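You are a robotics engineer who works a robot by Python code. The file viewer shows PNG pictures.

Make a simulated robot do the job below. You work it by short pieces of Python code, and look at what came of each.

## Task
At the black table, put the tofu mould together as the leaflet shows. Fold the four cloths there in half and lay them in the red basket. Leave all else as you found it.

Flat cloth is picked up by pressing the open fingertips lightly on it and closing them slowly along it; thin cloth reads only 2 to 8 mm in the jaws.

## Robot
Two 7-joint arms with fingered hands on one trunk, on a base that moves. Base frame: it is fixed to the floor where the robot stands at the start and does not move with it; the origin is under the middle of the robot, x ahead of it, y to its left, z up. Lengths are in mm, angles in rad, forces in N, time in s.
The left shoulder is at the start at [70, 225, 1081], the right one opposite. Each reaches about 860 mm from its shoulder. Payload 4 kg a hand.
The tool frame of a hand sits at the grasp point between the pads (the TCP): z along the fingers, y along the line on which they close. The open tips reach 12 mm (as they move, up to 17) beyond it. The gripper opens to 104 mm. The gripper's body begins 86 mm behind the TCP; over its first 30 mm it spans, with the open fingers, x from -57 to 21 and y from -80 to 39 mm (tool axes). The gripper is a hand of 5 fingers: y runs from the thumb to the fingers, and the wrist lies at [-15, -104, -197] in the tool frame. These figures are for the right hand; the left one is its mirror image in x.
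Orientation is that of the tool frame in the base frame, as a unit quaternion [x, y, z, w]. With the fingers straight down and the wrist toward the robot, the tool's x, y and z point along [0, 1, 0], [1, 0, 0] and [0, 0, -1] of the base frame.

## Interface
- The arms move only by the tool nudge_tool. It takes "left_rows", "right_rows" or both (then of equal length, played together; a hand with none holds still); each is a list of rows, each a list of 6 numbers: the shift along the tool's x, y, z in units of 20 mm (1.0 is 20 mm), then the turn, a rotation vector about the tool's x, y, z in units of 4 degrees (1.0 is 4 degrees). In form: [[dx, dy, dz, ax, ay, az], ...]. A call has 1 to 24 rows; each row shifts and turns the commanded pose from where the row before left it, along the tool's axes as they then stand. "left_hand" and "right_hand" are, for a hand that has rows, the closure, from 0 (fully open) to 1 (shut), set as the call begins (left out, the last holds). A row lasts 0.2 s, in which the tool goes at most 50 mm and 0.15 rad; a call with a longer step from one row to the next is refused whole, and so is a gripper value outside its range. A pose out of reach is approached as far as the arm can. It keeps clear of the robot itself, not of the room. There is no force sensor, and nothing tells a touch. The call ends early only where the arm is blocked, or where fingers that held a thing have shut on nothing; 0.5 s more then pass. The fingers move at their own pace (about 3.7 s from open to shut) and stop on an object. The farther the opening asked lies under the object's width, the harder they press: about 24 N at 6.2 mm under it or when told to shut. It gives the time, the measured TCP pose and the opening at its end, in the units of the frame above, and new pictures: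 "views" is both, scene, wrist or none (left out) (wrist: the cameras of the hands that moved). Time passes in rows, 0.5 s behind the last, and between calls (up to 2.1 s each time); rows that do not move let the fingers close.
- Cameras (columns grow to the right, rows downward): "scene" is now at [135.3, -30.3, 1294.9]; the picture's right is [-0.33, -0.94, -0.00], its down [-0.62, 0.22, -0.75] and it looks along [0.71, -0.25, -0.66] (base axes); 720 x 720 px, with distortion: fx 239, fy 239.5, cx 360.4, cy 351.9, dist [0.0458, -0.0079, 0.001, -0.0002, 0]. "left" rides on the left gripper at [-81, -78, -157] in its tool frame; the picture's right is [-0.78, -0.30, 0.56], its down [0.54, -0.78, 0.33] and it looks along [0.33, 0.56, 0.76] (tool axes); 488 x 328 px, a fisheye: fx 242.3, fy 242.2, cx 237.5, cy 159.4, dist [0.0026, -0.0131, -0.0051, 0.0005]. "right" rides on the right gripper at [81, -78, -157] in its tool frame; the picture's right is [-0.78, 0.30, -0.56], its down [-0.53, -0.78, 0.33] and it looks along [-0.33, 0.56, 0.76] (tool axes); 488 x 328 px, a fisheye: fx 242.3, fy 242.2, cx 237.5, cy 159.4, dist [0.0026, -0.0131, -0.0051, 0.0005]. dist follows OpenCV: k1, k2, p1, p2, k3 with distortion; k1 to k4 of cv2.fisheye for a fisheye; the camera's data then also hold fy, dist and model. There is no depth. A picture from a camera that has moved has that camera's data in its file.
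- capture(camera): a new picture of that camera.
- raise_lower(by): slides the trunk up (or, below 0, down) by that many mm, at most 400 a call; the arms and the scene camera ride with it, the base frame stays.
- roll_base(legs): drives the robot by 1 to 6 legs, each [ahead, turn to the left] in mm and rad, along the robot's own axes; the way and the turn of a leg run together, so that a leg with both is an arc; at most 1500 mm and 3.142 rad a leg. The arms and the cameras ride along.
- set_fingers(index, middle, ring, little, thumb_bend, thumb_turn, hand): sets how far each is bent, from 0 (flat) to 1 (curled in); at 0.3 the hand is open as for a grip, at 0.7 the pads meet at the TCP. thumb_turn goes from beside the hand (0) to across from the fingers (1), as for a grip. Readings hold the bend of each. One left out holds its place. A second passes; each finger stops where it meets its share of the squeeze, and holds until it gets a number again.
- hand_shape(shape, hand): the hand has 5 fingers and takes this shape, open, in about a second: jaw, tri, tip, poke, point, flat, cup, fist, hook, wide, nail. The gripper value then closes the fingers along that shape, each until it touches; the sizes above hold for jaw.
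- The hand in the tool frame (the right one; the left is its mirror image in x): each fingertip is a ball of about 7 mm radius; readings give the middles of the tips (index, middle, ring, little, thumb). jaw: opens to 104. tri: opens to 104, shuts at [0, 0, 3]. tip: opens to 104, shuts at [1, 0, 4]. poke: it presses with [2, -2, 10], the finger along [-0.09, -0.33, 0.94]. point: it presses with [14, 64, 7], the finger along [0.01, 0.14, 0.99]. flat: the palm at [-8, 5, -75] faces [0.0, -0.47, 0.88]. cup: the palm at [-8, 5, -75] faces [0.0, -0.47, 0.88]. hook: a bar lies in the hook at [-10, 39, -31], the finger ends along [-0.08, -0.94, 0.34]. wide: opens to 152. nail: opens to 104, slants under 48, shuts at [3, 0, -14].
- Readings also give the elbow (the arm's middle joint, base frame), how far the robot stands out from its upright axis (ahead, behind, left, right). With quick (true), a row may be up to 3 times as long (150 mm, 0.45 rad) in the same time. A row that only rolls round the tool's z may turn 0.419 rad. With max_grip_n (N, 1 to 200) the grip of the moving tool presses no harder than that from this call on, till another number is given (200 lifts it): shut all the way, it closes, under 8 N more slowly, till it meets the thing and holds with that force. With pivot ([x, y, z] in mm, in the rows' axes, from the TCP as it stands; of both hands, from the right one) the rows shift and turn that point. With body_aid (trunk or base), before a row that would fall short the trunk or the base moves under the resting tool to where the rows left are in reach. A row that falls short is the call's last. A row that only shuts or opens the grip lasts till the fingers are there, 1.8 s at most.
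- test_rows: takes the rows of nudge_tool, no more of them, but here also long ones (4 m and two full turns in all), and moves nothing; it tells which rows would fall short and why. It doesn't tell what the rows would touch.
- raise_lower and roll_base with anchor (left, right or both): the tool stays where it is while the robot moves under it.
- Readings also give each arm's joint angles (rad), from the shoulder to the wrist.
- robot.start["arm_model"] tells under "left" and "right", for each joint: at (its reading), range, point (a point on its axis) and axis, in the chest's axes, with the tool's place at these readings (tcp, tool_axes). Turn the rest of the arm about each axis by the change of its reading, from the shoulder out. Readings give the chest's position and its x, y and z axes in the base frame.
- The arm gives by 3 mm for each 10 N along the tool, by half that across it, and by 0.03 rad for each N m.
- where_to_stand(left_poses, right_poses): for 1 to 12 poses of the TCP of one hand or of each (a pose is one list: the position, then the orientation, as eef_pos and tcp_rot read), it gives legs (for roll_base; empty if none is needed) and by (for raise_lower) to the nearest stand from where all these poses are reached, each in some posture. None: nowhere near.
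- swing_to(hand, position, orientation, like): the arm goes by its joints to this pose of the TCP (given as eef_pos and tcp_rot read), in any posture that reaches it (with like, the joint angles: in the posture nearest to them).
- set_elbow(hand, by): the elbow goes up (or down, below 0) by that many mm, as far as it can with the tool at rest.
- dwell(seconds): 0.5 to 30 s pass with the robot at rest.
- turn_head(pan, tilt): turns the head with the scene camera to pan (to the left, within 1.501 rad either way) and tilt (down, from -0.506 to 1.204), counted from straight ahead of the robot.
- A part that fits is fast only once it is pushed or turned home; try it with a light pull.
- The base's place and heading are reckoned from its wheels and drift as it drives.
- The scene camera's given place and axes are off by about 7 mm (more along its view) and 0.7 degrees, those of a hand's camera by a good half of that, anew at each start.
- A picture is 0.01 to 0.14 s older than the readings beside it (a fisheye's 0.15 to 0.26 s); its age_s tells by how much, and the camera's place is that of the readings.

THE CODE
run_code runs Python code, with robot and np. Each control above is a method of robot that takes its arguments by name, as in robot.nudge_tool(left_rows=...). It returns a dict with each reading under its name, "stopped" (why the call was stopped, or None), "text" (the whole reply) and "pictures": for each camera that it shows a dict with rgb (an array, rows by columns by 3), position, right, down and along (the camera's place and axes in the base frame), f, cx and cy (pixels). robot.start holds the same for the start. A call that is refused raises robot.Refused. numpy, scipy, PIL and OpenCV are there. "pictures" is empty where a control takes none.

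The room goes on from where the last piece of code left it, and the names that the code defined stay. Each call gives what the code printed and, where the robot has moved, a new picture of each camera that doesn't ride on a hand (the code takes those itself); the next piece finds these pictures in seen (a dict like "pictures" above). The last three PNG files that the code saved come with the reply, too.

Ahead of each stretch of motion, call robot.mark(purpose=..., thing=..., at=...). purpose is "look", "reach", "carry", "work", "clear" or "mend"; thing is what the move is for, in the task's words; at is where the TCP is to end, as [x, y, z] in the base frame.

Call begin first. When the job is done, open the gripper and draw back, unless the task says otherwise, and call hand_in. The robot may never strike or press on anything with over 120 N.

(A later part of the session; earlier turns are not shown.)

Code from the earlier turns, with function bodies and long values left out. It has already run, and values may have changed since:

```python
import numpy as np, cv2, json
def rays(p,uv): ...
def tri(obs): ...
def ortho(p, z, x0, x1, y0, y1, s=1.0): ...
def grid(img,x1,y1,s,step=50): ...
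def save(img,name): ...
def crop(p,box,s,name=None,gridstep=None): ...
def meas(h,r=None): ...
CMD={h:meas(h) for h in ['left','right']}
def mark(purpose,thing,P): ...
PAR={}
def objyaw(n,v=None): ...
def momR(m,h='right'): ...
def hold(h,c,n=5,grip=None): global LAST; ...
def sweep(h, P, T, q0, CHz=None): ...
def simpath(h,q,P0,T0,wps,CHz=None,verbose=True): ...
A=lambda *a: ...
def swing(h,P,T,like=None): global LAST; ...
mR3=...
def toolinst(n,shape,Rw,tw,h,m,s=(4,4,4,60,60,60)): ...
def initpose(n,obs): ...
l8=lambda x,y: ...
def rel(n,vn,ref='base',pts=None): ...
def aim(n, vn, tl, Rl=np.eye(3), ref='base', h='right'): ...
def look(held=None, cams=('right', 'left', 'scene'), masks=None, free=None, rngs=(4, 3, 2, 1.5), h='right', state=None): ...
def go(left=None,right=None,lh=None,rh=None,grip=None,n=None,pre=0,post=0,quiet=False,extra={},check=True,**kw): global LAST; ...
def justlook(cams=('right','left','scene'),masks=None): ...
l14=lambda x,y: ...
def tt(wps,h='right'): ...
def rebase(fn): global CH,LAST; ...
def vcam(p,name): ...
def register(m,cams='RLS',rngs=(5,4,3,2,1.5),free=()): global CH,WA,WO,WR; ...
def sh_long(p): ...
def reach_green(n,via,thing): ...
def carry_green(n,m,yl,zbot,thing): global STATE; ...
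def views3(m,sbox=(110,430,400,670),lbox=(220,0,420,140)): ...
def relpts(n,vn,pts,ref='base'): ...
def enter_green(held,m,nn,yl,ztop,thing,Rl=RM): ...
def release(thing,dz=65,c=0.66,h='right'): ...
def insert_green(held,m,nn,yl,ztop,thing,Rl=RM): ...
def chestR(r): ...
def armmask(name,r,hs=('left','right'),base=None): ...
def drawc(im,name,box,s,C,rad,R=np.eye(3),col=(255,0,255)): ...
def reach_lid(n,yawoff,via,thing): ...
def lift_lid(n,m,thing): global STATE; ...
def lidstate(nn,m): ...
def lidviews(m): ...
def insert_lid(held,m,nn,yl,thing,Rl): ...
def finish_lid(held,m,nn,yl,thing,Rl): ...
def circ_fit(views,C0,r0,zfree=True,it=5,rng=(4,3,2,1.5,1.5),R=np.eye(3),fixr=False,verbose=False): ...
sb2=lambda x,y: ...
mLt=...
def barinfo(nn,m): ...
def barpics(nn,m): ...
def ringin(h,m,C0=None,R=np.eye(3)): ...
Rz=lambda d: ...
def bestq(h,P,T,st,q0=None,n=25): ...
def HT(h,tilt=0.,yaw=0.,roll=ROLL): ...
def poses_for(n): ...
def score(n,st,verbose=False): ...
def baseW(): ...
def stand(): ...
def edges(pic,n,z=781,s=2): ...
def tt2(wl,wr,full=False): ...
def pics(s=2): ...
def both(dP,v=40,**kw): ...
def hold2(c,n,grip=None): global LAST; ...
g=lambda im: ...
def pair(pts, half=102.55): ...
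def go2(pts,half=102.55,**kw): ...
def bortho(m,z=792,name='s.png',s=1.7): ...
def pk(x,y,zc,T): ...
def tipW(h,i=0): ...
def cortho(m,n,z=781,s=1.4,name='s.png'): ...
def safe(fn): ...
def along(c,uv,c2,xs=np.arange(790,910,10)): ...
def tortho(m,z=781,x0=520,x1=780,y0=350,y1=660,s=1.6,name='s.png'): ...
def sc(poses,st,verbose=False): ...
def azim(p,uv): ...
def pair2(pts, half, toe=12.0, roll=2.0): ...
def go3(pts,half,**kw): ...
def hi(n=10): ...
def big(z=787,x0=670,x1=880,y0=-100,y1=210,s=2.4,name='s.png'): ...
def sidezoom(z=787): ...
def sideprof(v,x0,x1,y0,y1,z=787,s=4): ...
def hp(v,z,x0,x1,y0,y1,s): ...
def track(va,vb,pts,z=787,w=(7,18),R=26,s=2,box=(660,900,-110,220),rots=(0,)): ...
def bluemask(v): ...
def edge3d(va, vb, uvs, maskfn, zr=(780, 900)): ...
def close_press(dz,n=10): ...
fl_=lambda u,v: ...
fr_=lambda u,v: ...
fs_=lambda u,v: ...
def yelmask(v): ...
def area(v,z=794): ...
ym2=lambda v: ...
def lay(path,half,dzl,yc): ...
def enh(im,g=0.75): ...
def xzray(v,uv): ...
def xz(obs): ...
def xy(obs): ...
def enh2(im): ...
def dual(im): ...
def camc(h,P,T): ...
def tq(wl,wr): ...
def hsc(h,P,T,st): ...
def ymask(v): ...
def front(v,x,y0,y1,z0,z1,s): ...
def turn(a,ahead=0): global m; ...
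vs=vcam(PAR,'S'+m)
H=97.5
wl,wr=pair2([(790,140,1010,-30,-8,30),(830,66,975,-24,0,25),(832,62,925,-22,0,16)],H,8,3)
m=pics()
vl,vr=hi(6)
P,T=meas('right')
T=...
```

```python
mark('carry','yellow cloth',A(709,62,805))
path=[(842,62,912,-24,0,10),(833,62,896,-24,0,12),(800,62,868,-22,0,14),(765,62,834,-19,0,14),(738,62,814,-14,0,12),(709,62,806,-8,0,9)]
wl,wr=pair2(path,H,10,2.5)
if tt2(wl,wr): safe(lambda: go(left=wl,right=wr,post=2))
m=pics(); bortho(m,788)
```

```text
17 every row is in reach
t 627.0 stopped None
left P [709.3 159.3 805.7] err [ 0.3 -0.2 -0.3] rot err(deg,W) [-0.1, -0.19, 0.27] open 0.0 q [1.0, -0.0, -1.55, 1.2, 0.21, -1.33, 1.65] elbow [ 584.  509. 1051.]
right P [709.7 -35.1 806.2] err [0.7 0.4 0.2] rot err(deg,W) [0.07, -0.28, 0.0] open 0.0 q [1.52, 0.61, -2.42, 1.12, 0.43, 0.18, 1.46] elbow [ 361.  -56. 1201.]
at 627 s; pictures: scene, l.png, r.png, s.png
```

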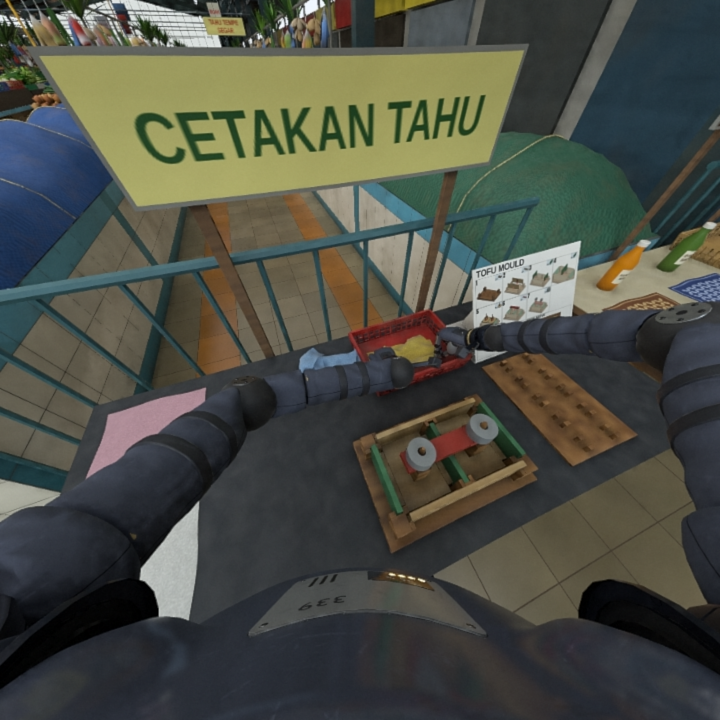

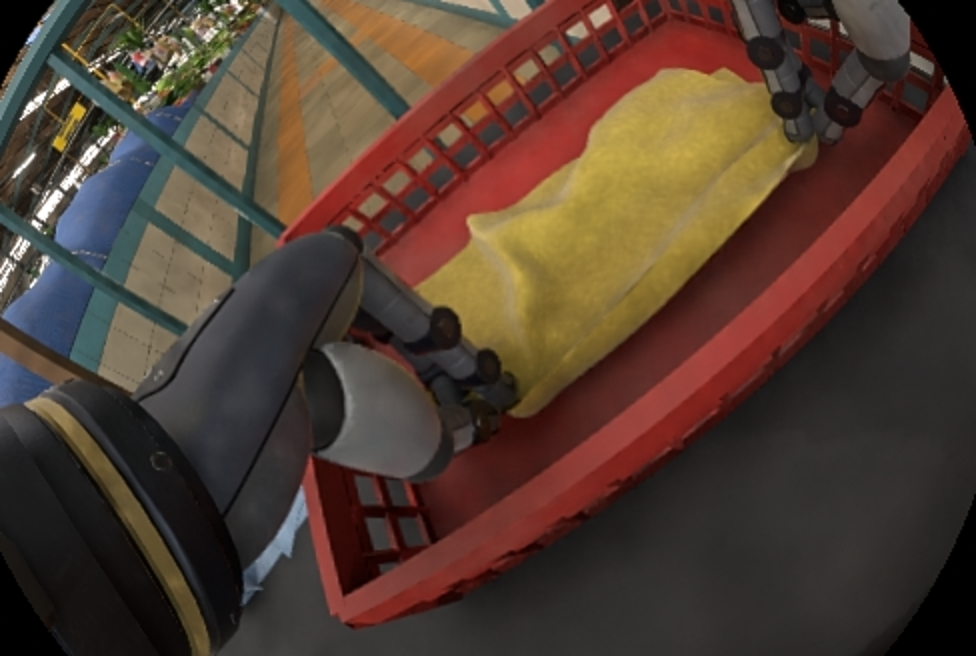

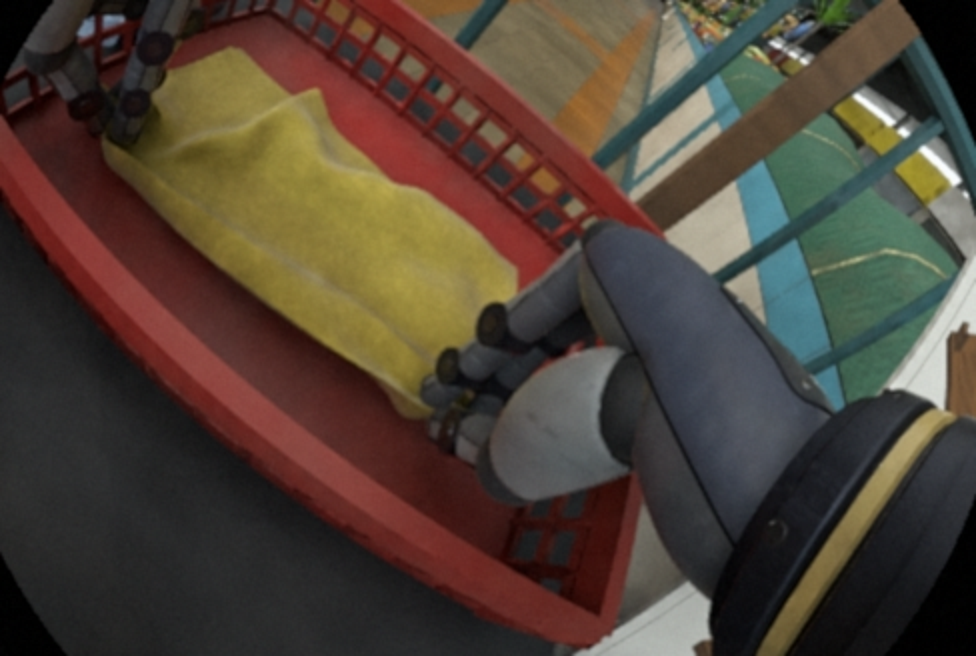

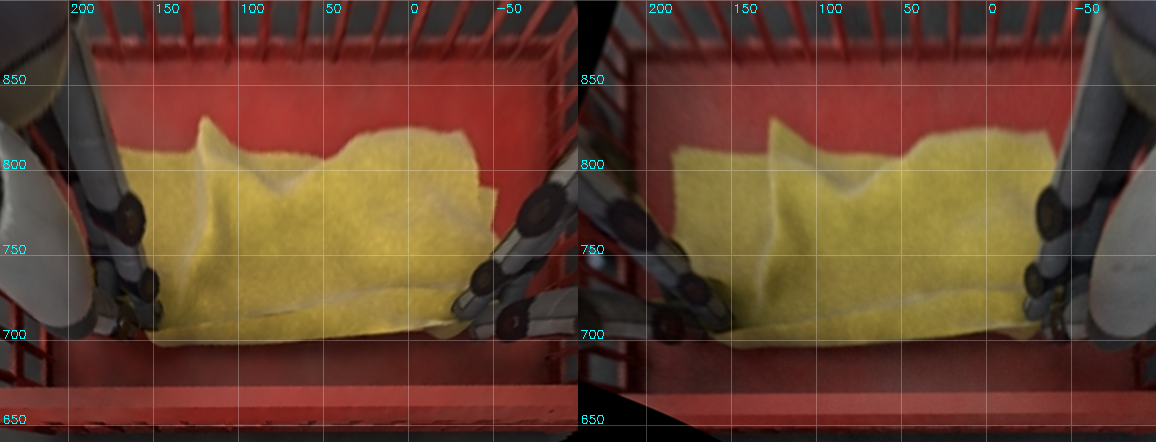

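```python
vl,vr=hi(14)
save(dual(crop(vl,(195,20,425,220),4.2,gridstep=20)),'l.png')
save(dual(crop(vr,(45,10,275,220),4.2,gridstep=20)),'r.png')
a=np.hstack([grid(ortho(v,788,680,860,-80,205,2.7),860,205,2.7) for v in (vl,vr)])
b=np.hstack([grid(np.repeat(enh2(ortho(v,788,680,860,-80,205,2.7))[...,None],3,2),860,205,2.7) for v in (vl,vr)])
save(np.vstack([a,b]),'s.png')
```

```text
at 627 s; pictures: l.png, r.png, s.png
```

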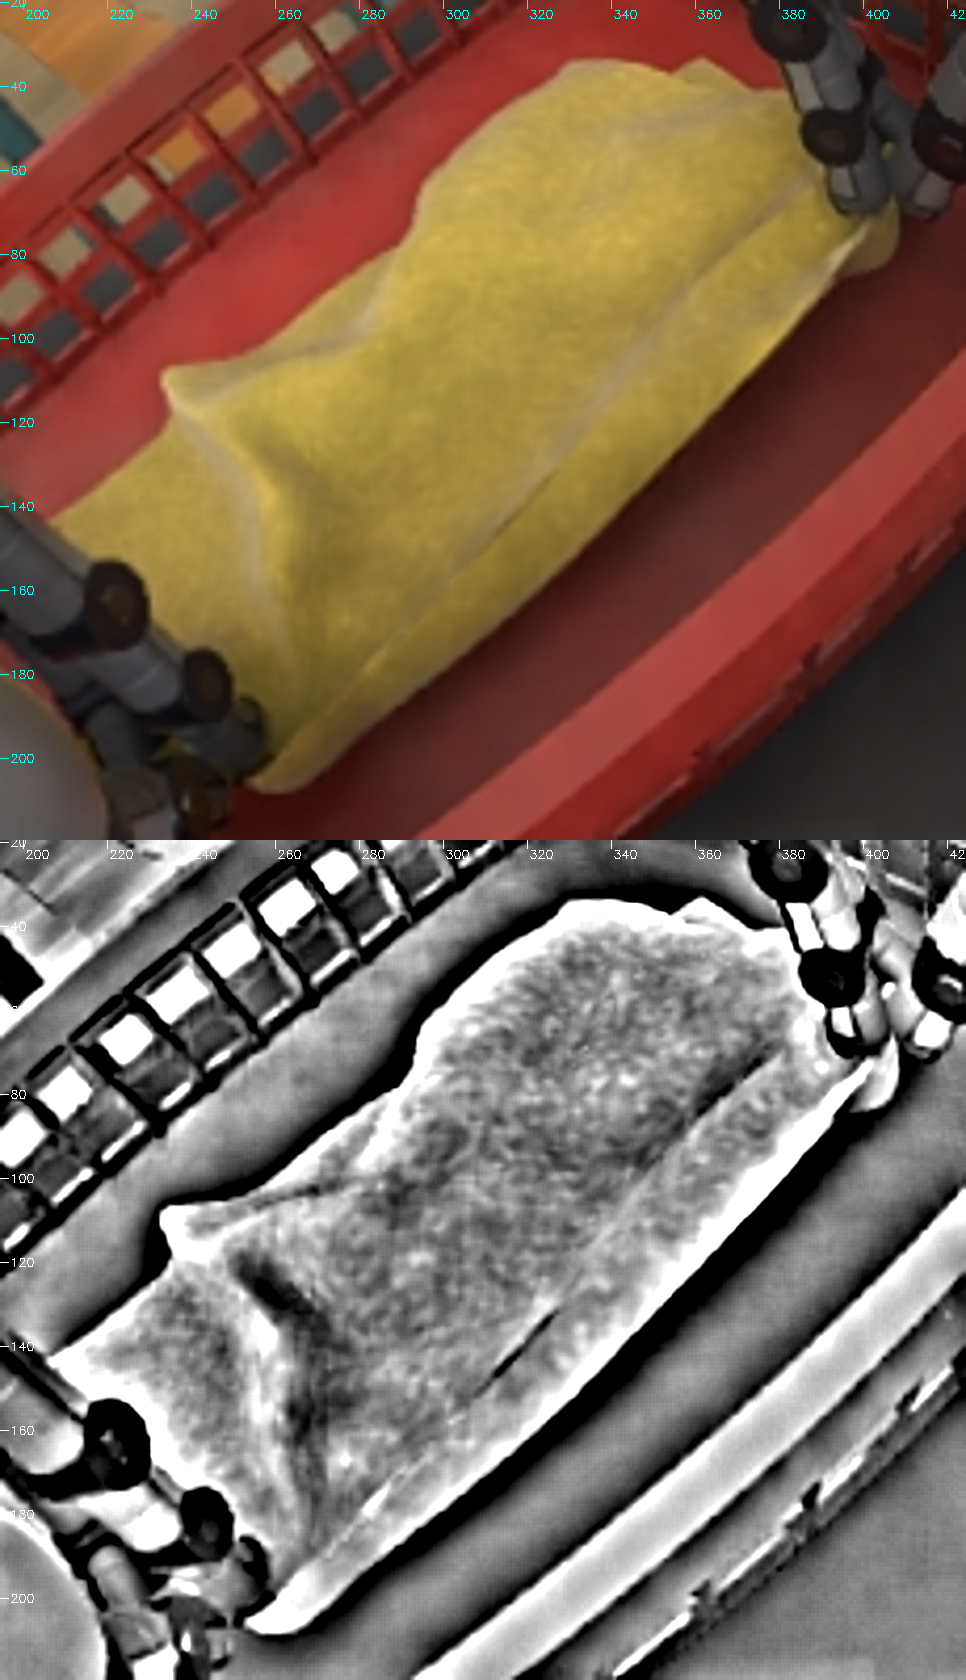

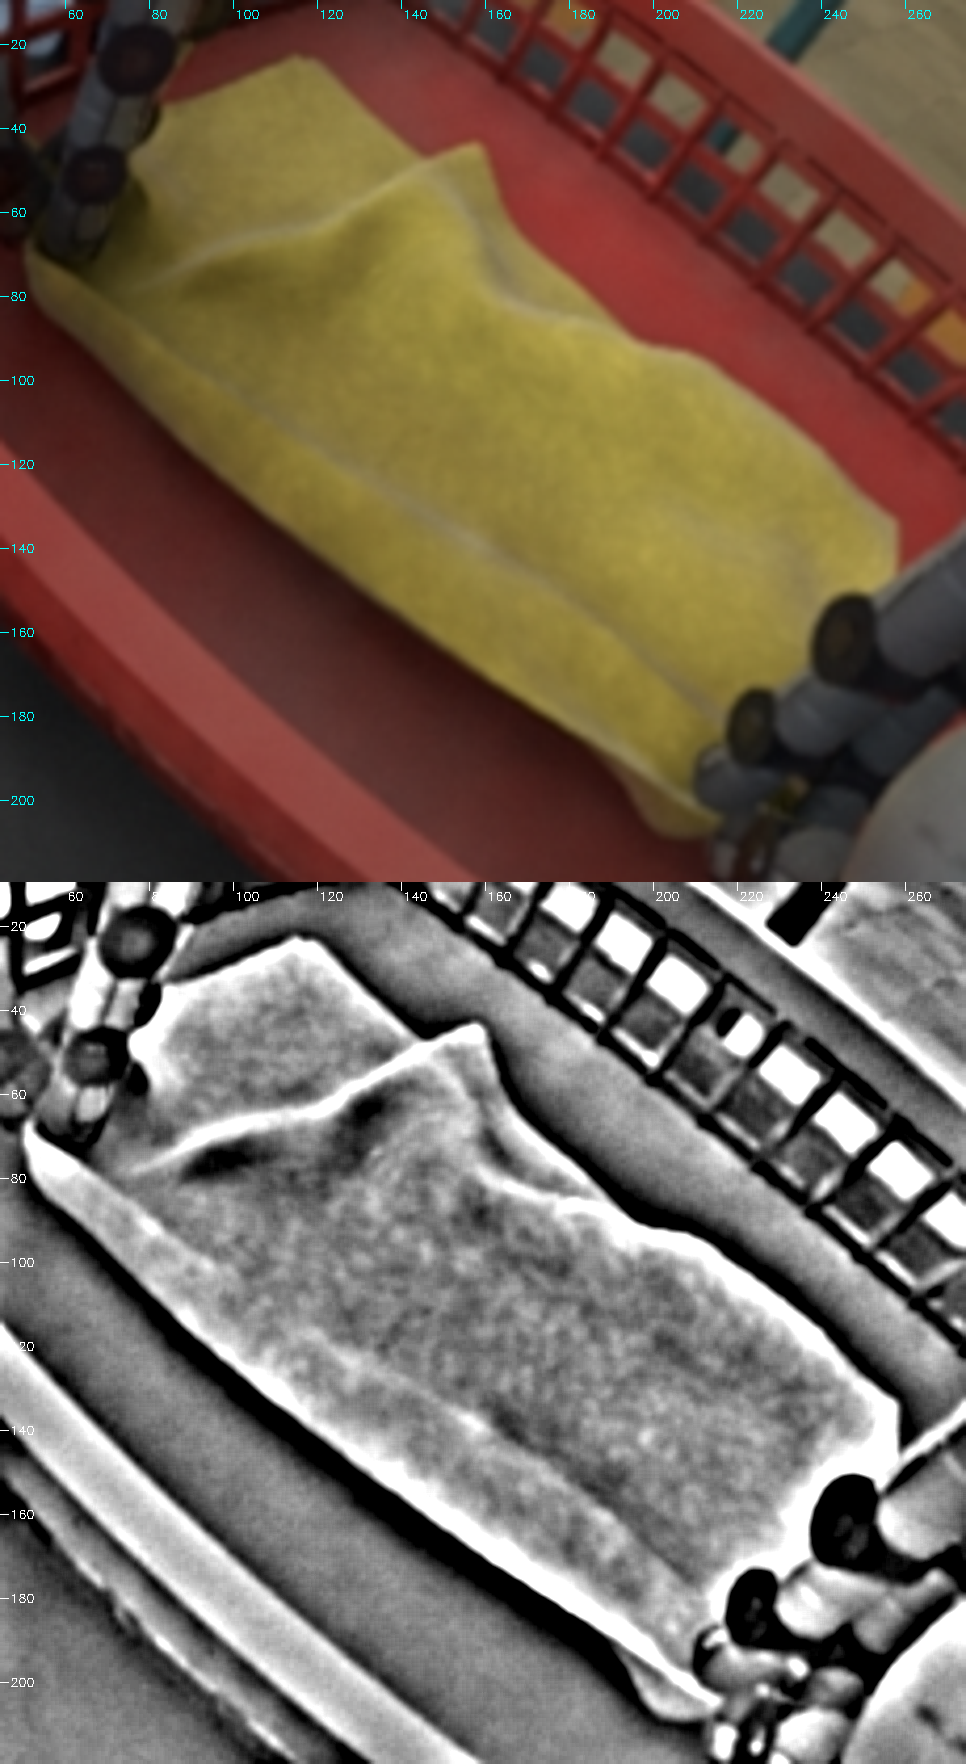

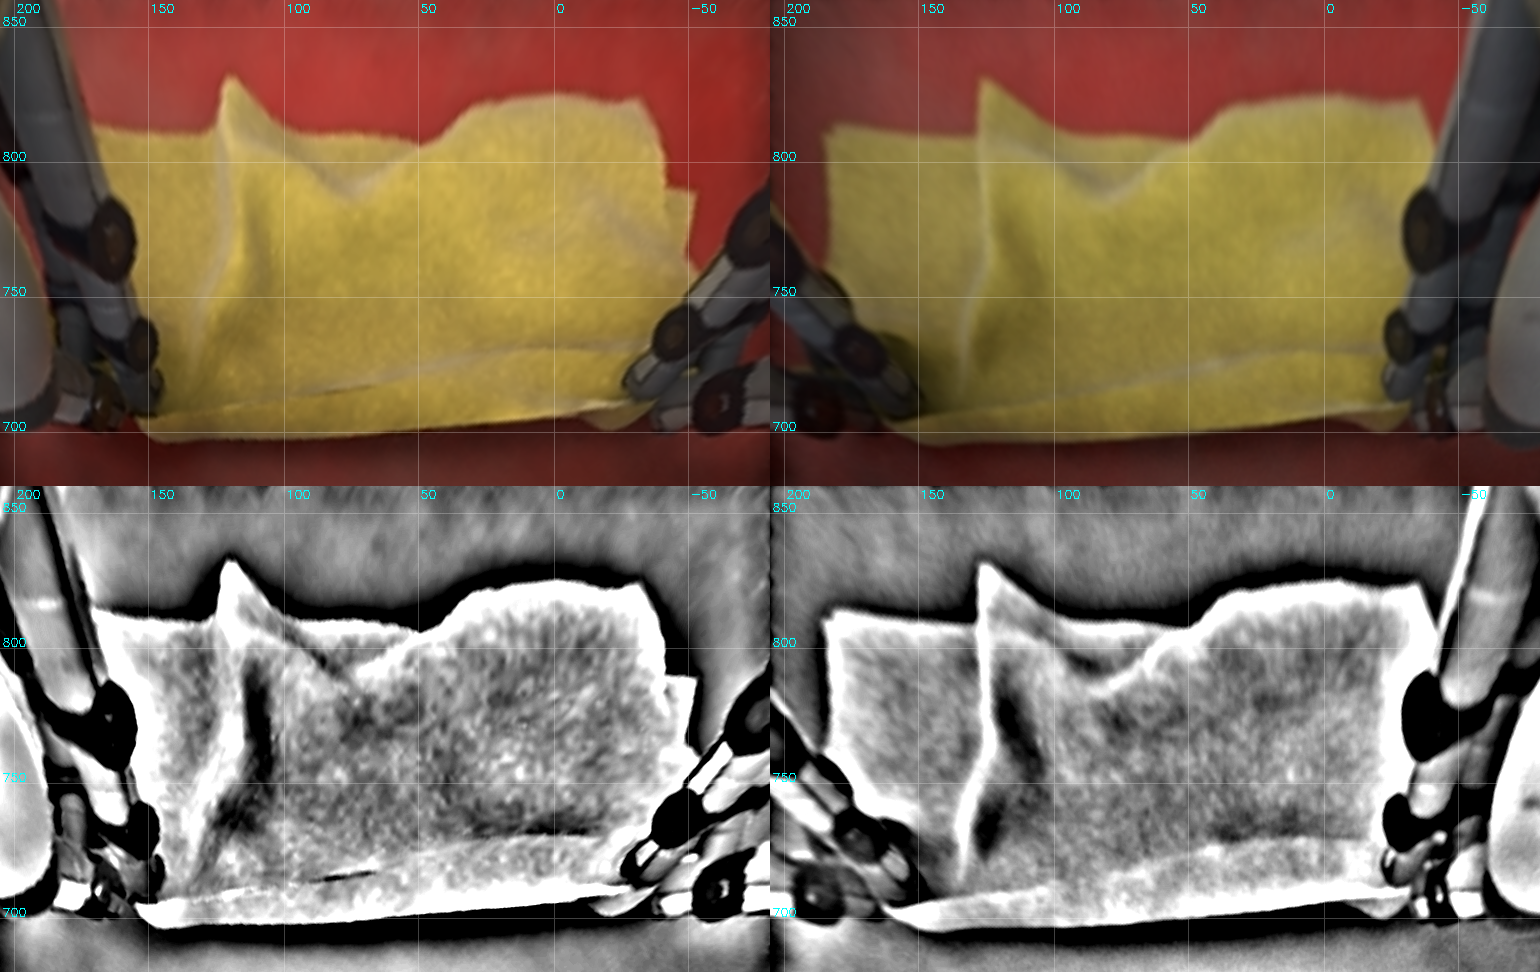

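```python
for x,z,tl in [(860,935,-30),(875,945,-36),(885,950,-42),(895,950,-45)]:
    path=[(740,62,850,-14,0,20),(800,62,925,-26,0,25),(x,62,z+20,tl,0,25),(x,62,z,tl,0,10),(820,62,890,-28,0,14),(765,62,840,-19,0,14),(712,62,815,-8,0,9)]
    wl,wr=pair2(path,98,-1,7); print(x,tq(wl,wr)); print(sc([(x,62,z,tl,98,7)],stand()))
print('post2',xy([(vcam(PAR,'S'+m),(428,280)),(vr,(400,150))]))
```

```text
860 every row is in reach
[0.4]
875 every row is in reach
[0.38]
885 every row is in reach
[0.31]
895 every row is in reach
[0.19]
post2 [ 3193.6 -1907. ]
at 627 s; pictures: scene
```

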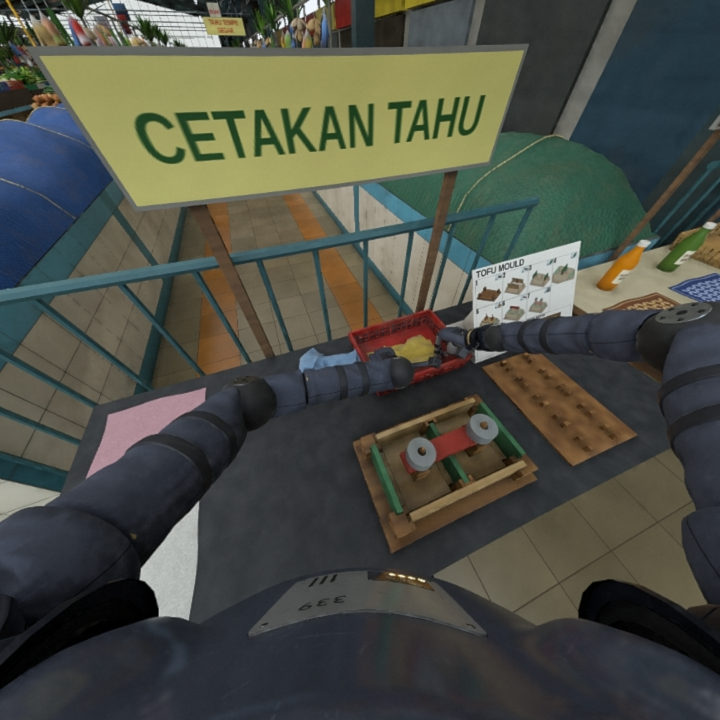

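```python
print('post',[ (v['position']+rays(v,[uv])[0]*(950-v['position'][0])/rays(v,[uv])[0][0]).round() for v,uv in ((vcam(PAR,'S'+m),(428,280)),(vr,(400,50)))])
mark('mend','yellow cloth',A(712,62,815))
H=98
w1=pair2([(730,62,840,-13,0,18)],H,5,4.5)
w2=pair2([(795,62,925,-26,0,26),(860,62,978,-38,0,26),(888,62,968,-42,0,14),(889,62,946,-42,0,10)],H,-1,7)
safe(lambda: go(left=w1[0]+w2[0],right=w1[1]+w2[1],post=2))
m=pics(); vl,vr=hi(6); save(np.vstack([front(v,895,-100,220,790,980,2.6) for v in (vl,vr)]),'s.png')
```

```text
post [array([ 950., -115.,  923.]), array([ 950., -102.,  972.])]
t 630.7 stopped None
left P [889.6 160.1 945.4] err [ 0.6  0.1 -0.6] rot err(deg,W) [0.12, -0.26, 0.31] open 0.0 q [1.19, -0.06, -1.63, 0.89, -0.17, -1.25, 1.88] elbow [ 603.  482. 1106.]
right P [889.5 -35.8 945.9] err [ 0.5  0.2 -0.1] rot err(deg,W) [0.11, -0.21, -0.02] open 0.0 q [1.2, 0.42, -1.5, 0.63, 0.34, 0.27, 1.12] elbow [ 395.   -4. 1119.]
at 631 s; pictures: scene, l.png, r.png, s.png
```

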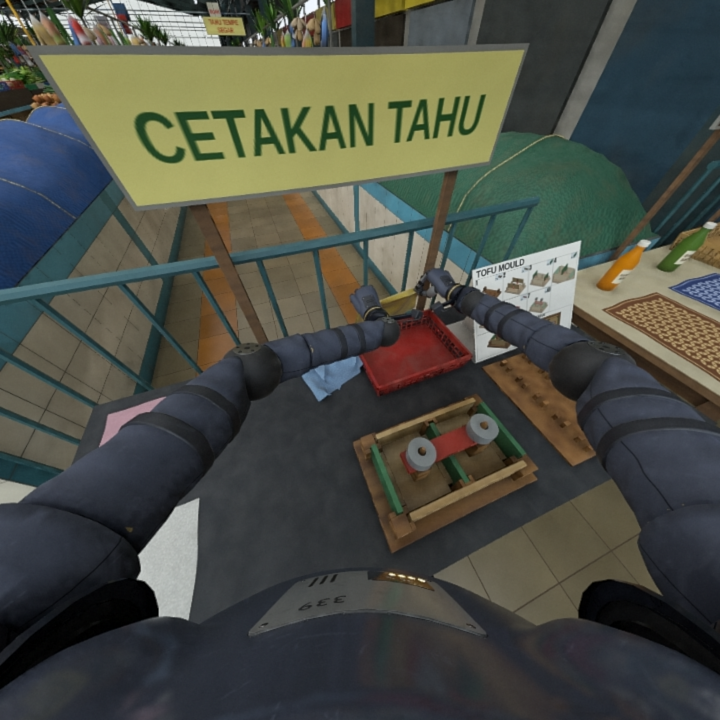

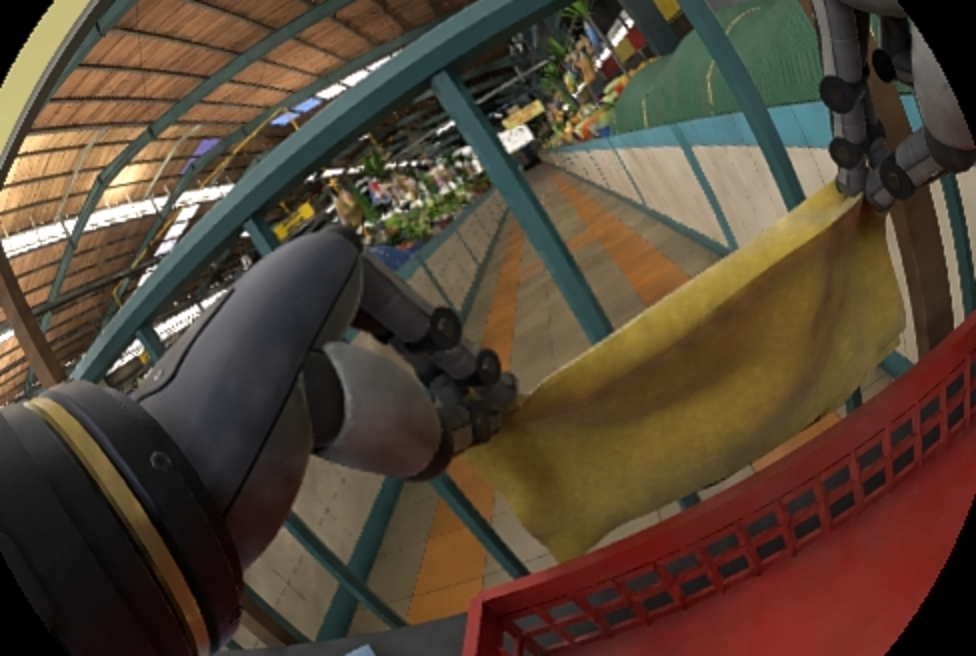

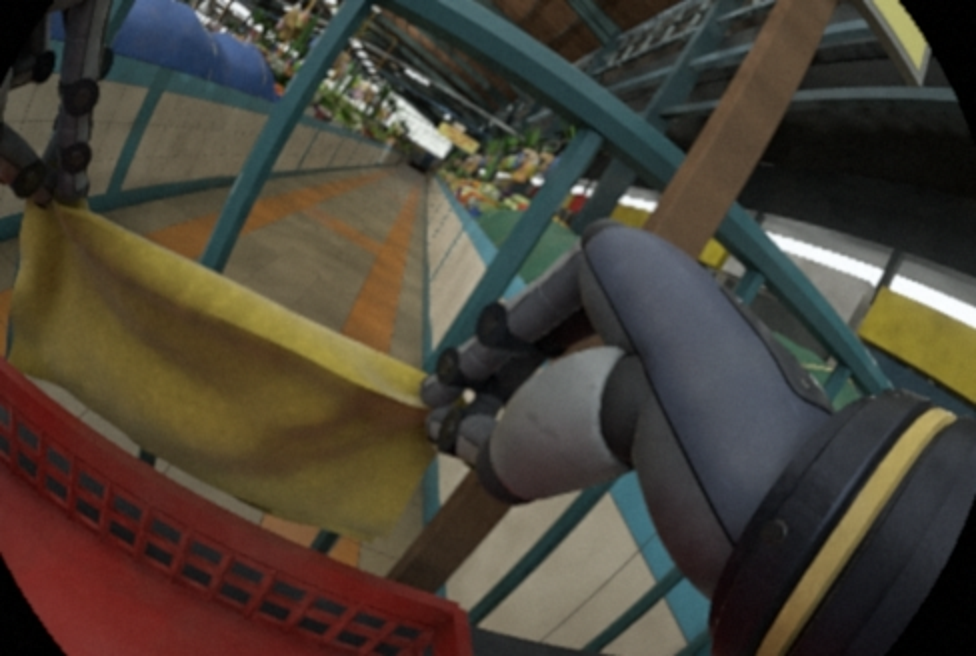

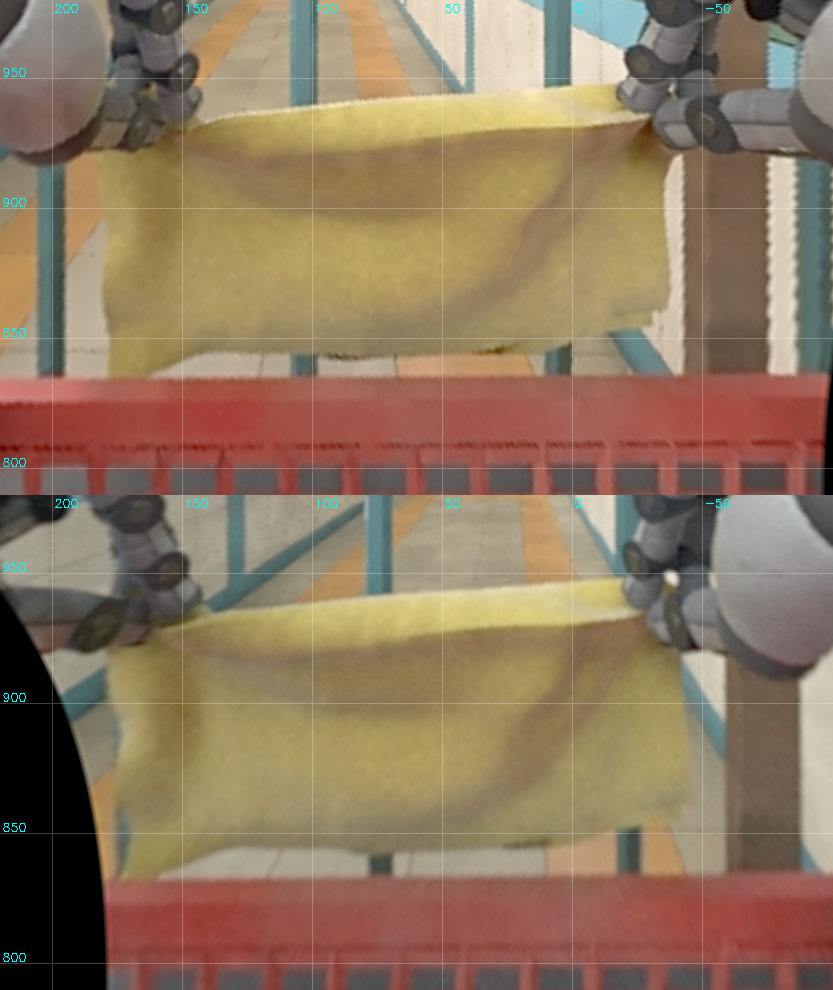

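```python
path=[(886,62,928,-42,0,10),(845,62,900,-35,0,14),(790,62,864,-26,0,14),(752,62,834,-18,0,13),(716,62,815,-9,0,10)]
wl,wr=pair2(path,H,-1,7)
if tt2(wl,wr): safe(lambda: go(left=wl,right=wr,post=2))
m=pics(); vl,vr=hi(12)
def bview(z=788,x0=660,x1=880):
    a=np.hstack([grid(ortho(v,z,x0,x1,-85,210,2.6),x1,210,2.6) for v in (vl,vr)])
    b=np.hstack([grid(np.repeat(enh2(ortho(v,z,x0,x1,-85,210,2.6))[...,None],3,2),x1,210,2.6) for v in (vl,vr)])
    save(np.vstack([a,b]),'s.png')
bview()
```

```text
19 every row is in reach
t 636.0 stopped None
left P [716.2 160.4 814.5] err [ 0.2  0.4 -0.5] rot err(deg,W) [-0.22, -0.04, 0.21] open 0.0 q [0.97, -0.03, -1.5, 1.18, 0.16, -1.41, 1.79] elbow [ 576.  503. 1046.]
right P [717.  -35.3 815.5] err [1.  0.7 0.5] rot err(deg,W) [-0.07, -0.02, 0.12] open 0.0 q [1.52, 0.64, -2.37, 1.17, 0.52, 0.06, 1.51] elbow [ 356.  -60. 1202.]
at 636 s; pictures: scene, l.png, r.png, s.png
```

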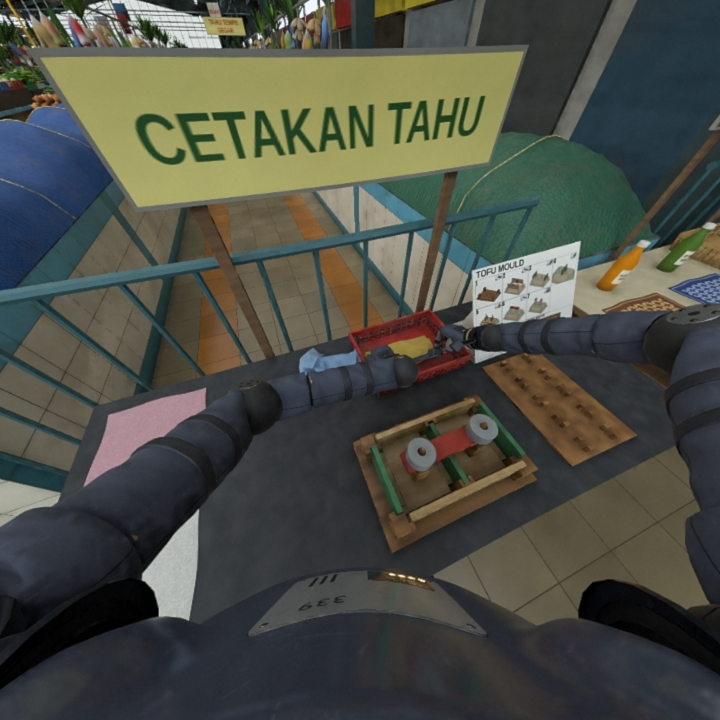

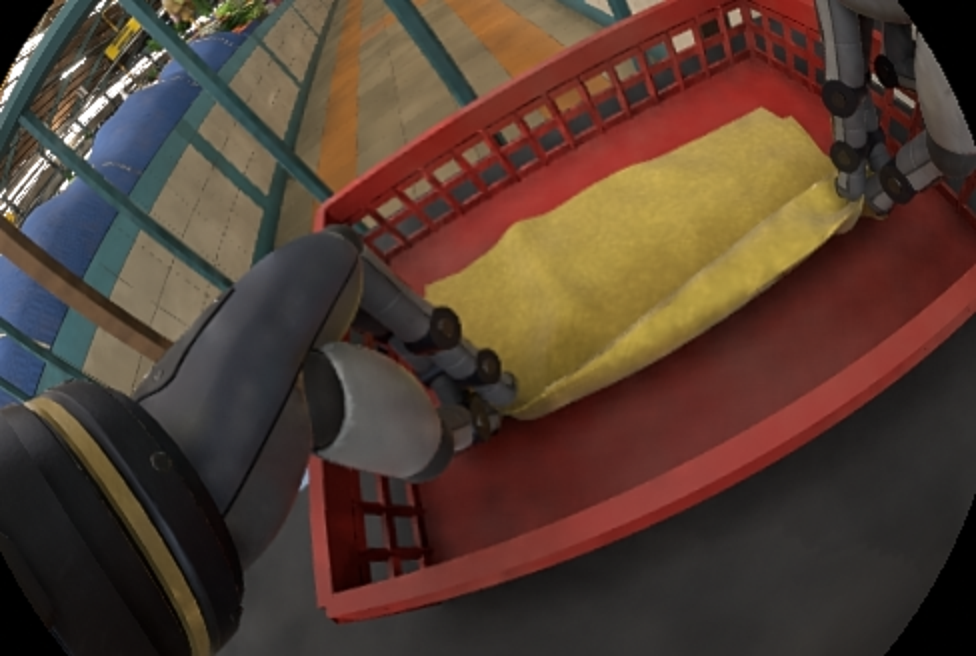

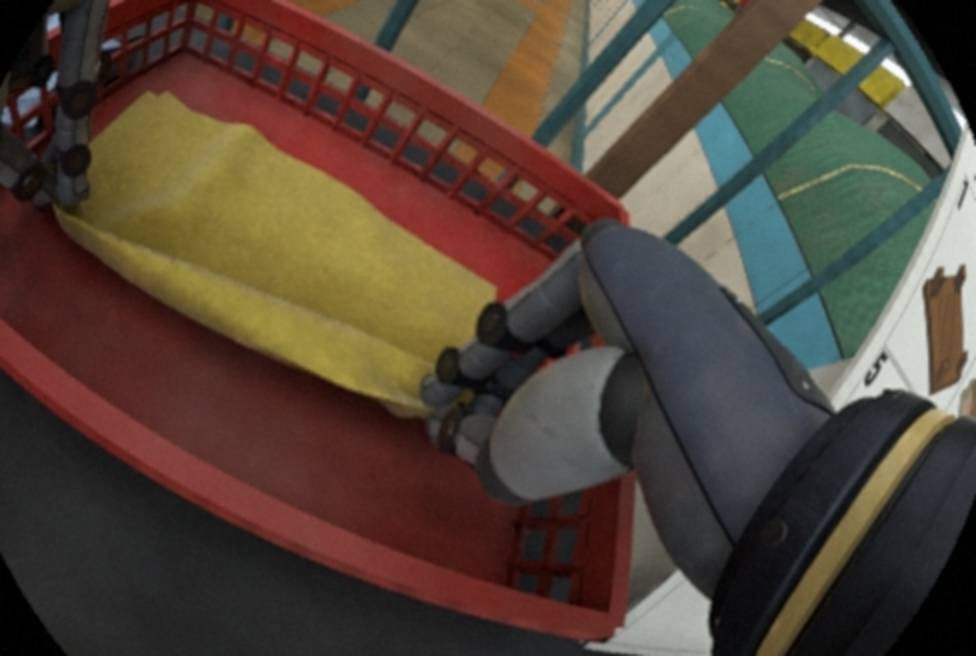

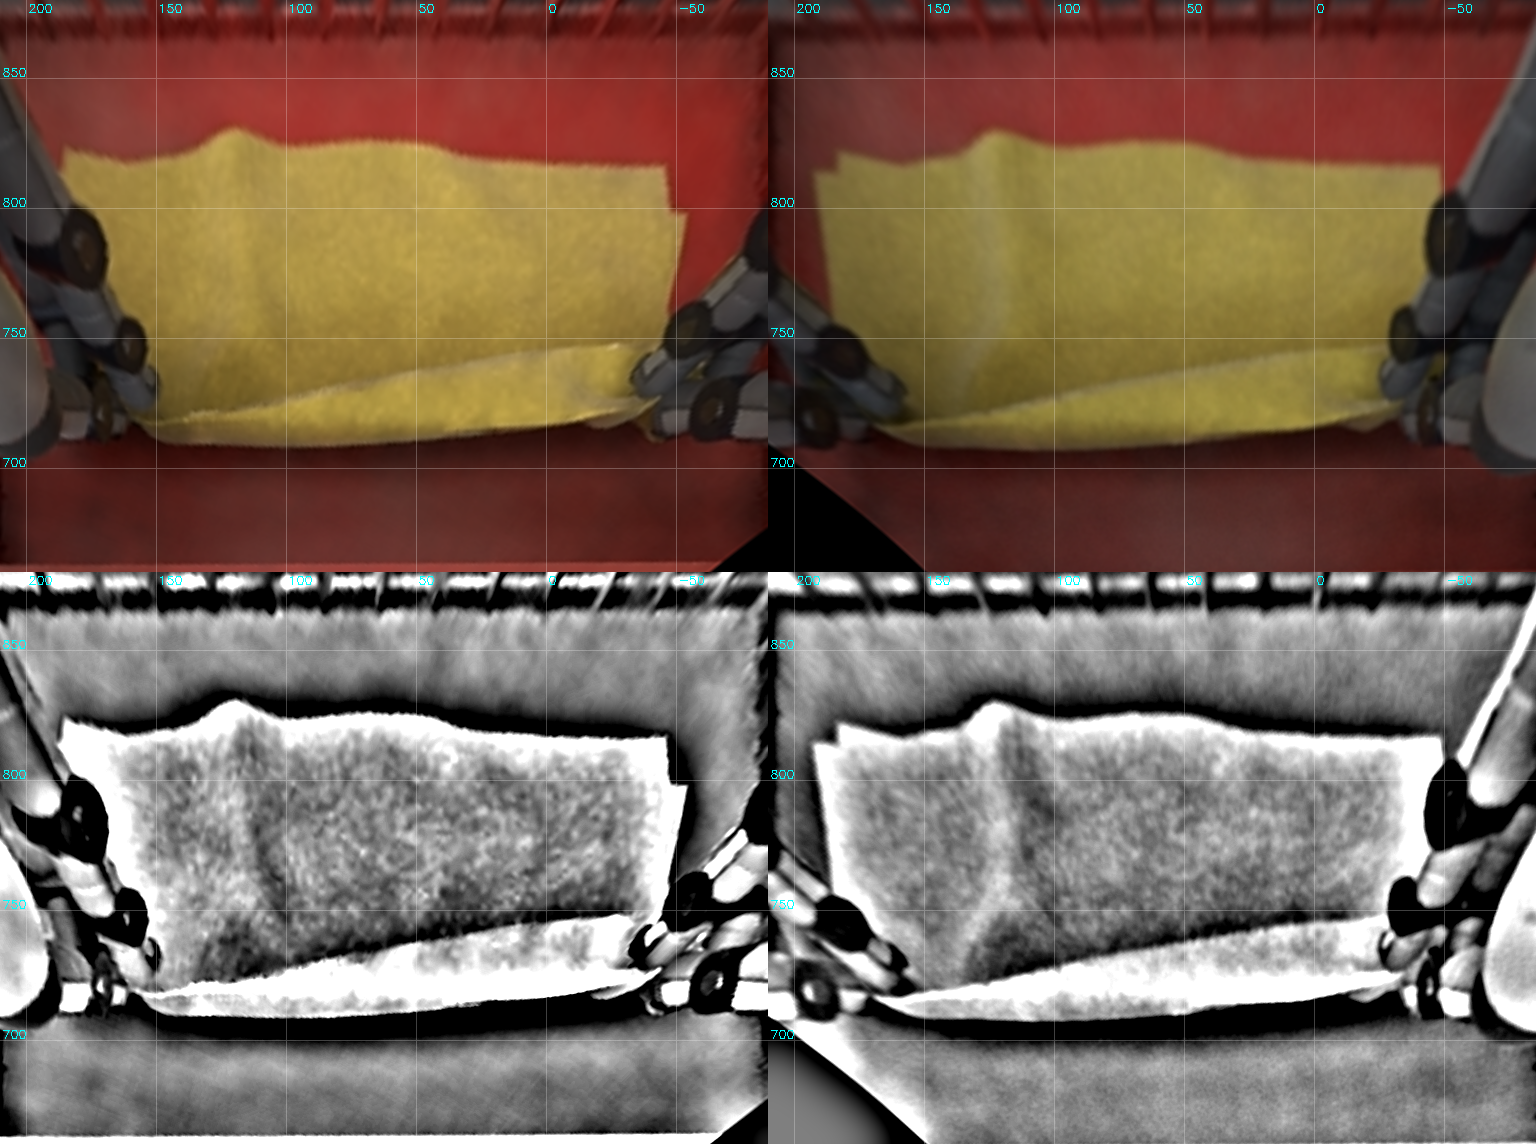

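```python
mark('clear','yellow cloth',A(730,62,900))
wl,wr=pair2([(707,62,816,-14,0,3)],H,-1,7)
safe(lambda: go(left=wl,right=wr,lh=0.72,rh=0.72,n=6,check=False,ease=False))
wl,wr=pair2([(706,62,845,-14,0,12),(722,66,895,-14,0,22)],H+1,0,7)
safe(lambda: go(left=wl,right=wr,post=2))
m=pics(); vl,vr=hi(12); bview()
```

```text
t 637.6 stopped None
left P [707.  160.7 815.7] err [-0.   0.7 -0.3] rot err(deg,W) [0.06, 0.19, 0.12] open 30.2 q [0.97, -0.04, -1.57, 1.21, 0.09, -1.46, 1.86] elbow [ 574.  500. 1044.]
right P [707.4 -35.3 816.1] err [0.4 0.7 0.1] rot err(deg,W) [-0.11, -0.12, 0.13] open 30.4 q [1.37, 0.78, -2.09, 1.25, 0.42, -0.01, 1.37] elbow [ 314.  -80. 1170.]
t 639.5 stopped None
left P [722.1 165.1 895.1] err [0.1 0.1 0.1] rot err(deg,W) [0.12, 0.22, 0.13] open 30.2 q [1.08, 0.03, -1.48, 1.38, 0.18, -1.57, 1.76] elbow [ 601.  513. 1076.]
right P [722.8 -32.5 896.3] err [0.8 0.5 1.3] rot err(deg,W) [-0.1, -0.26, -0.37] open 30.4 q [1.69, 0.74, -2.37, 1.37, 0.54, 0.0, 1.46] elbow [ 327.  -80. 1247.]
at 640 s; pictures: scene, l.png, r.png, s.png
```

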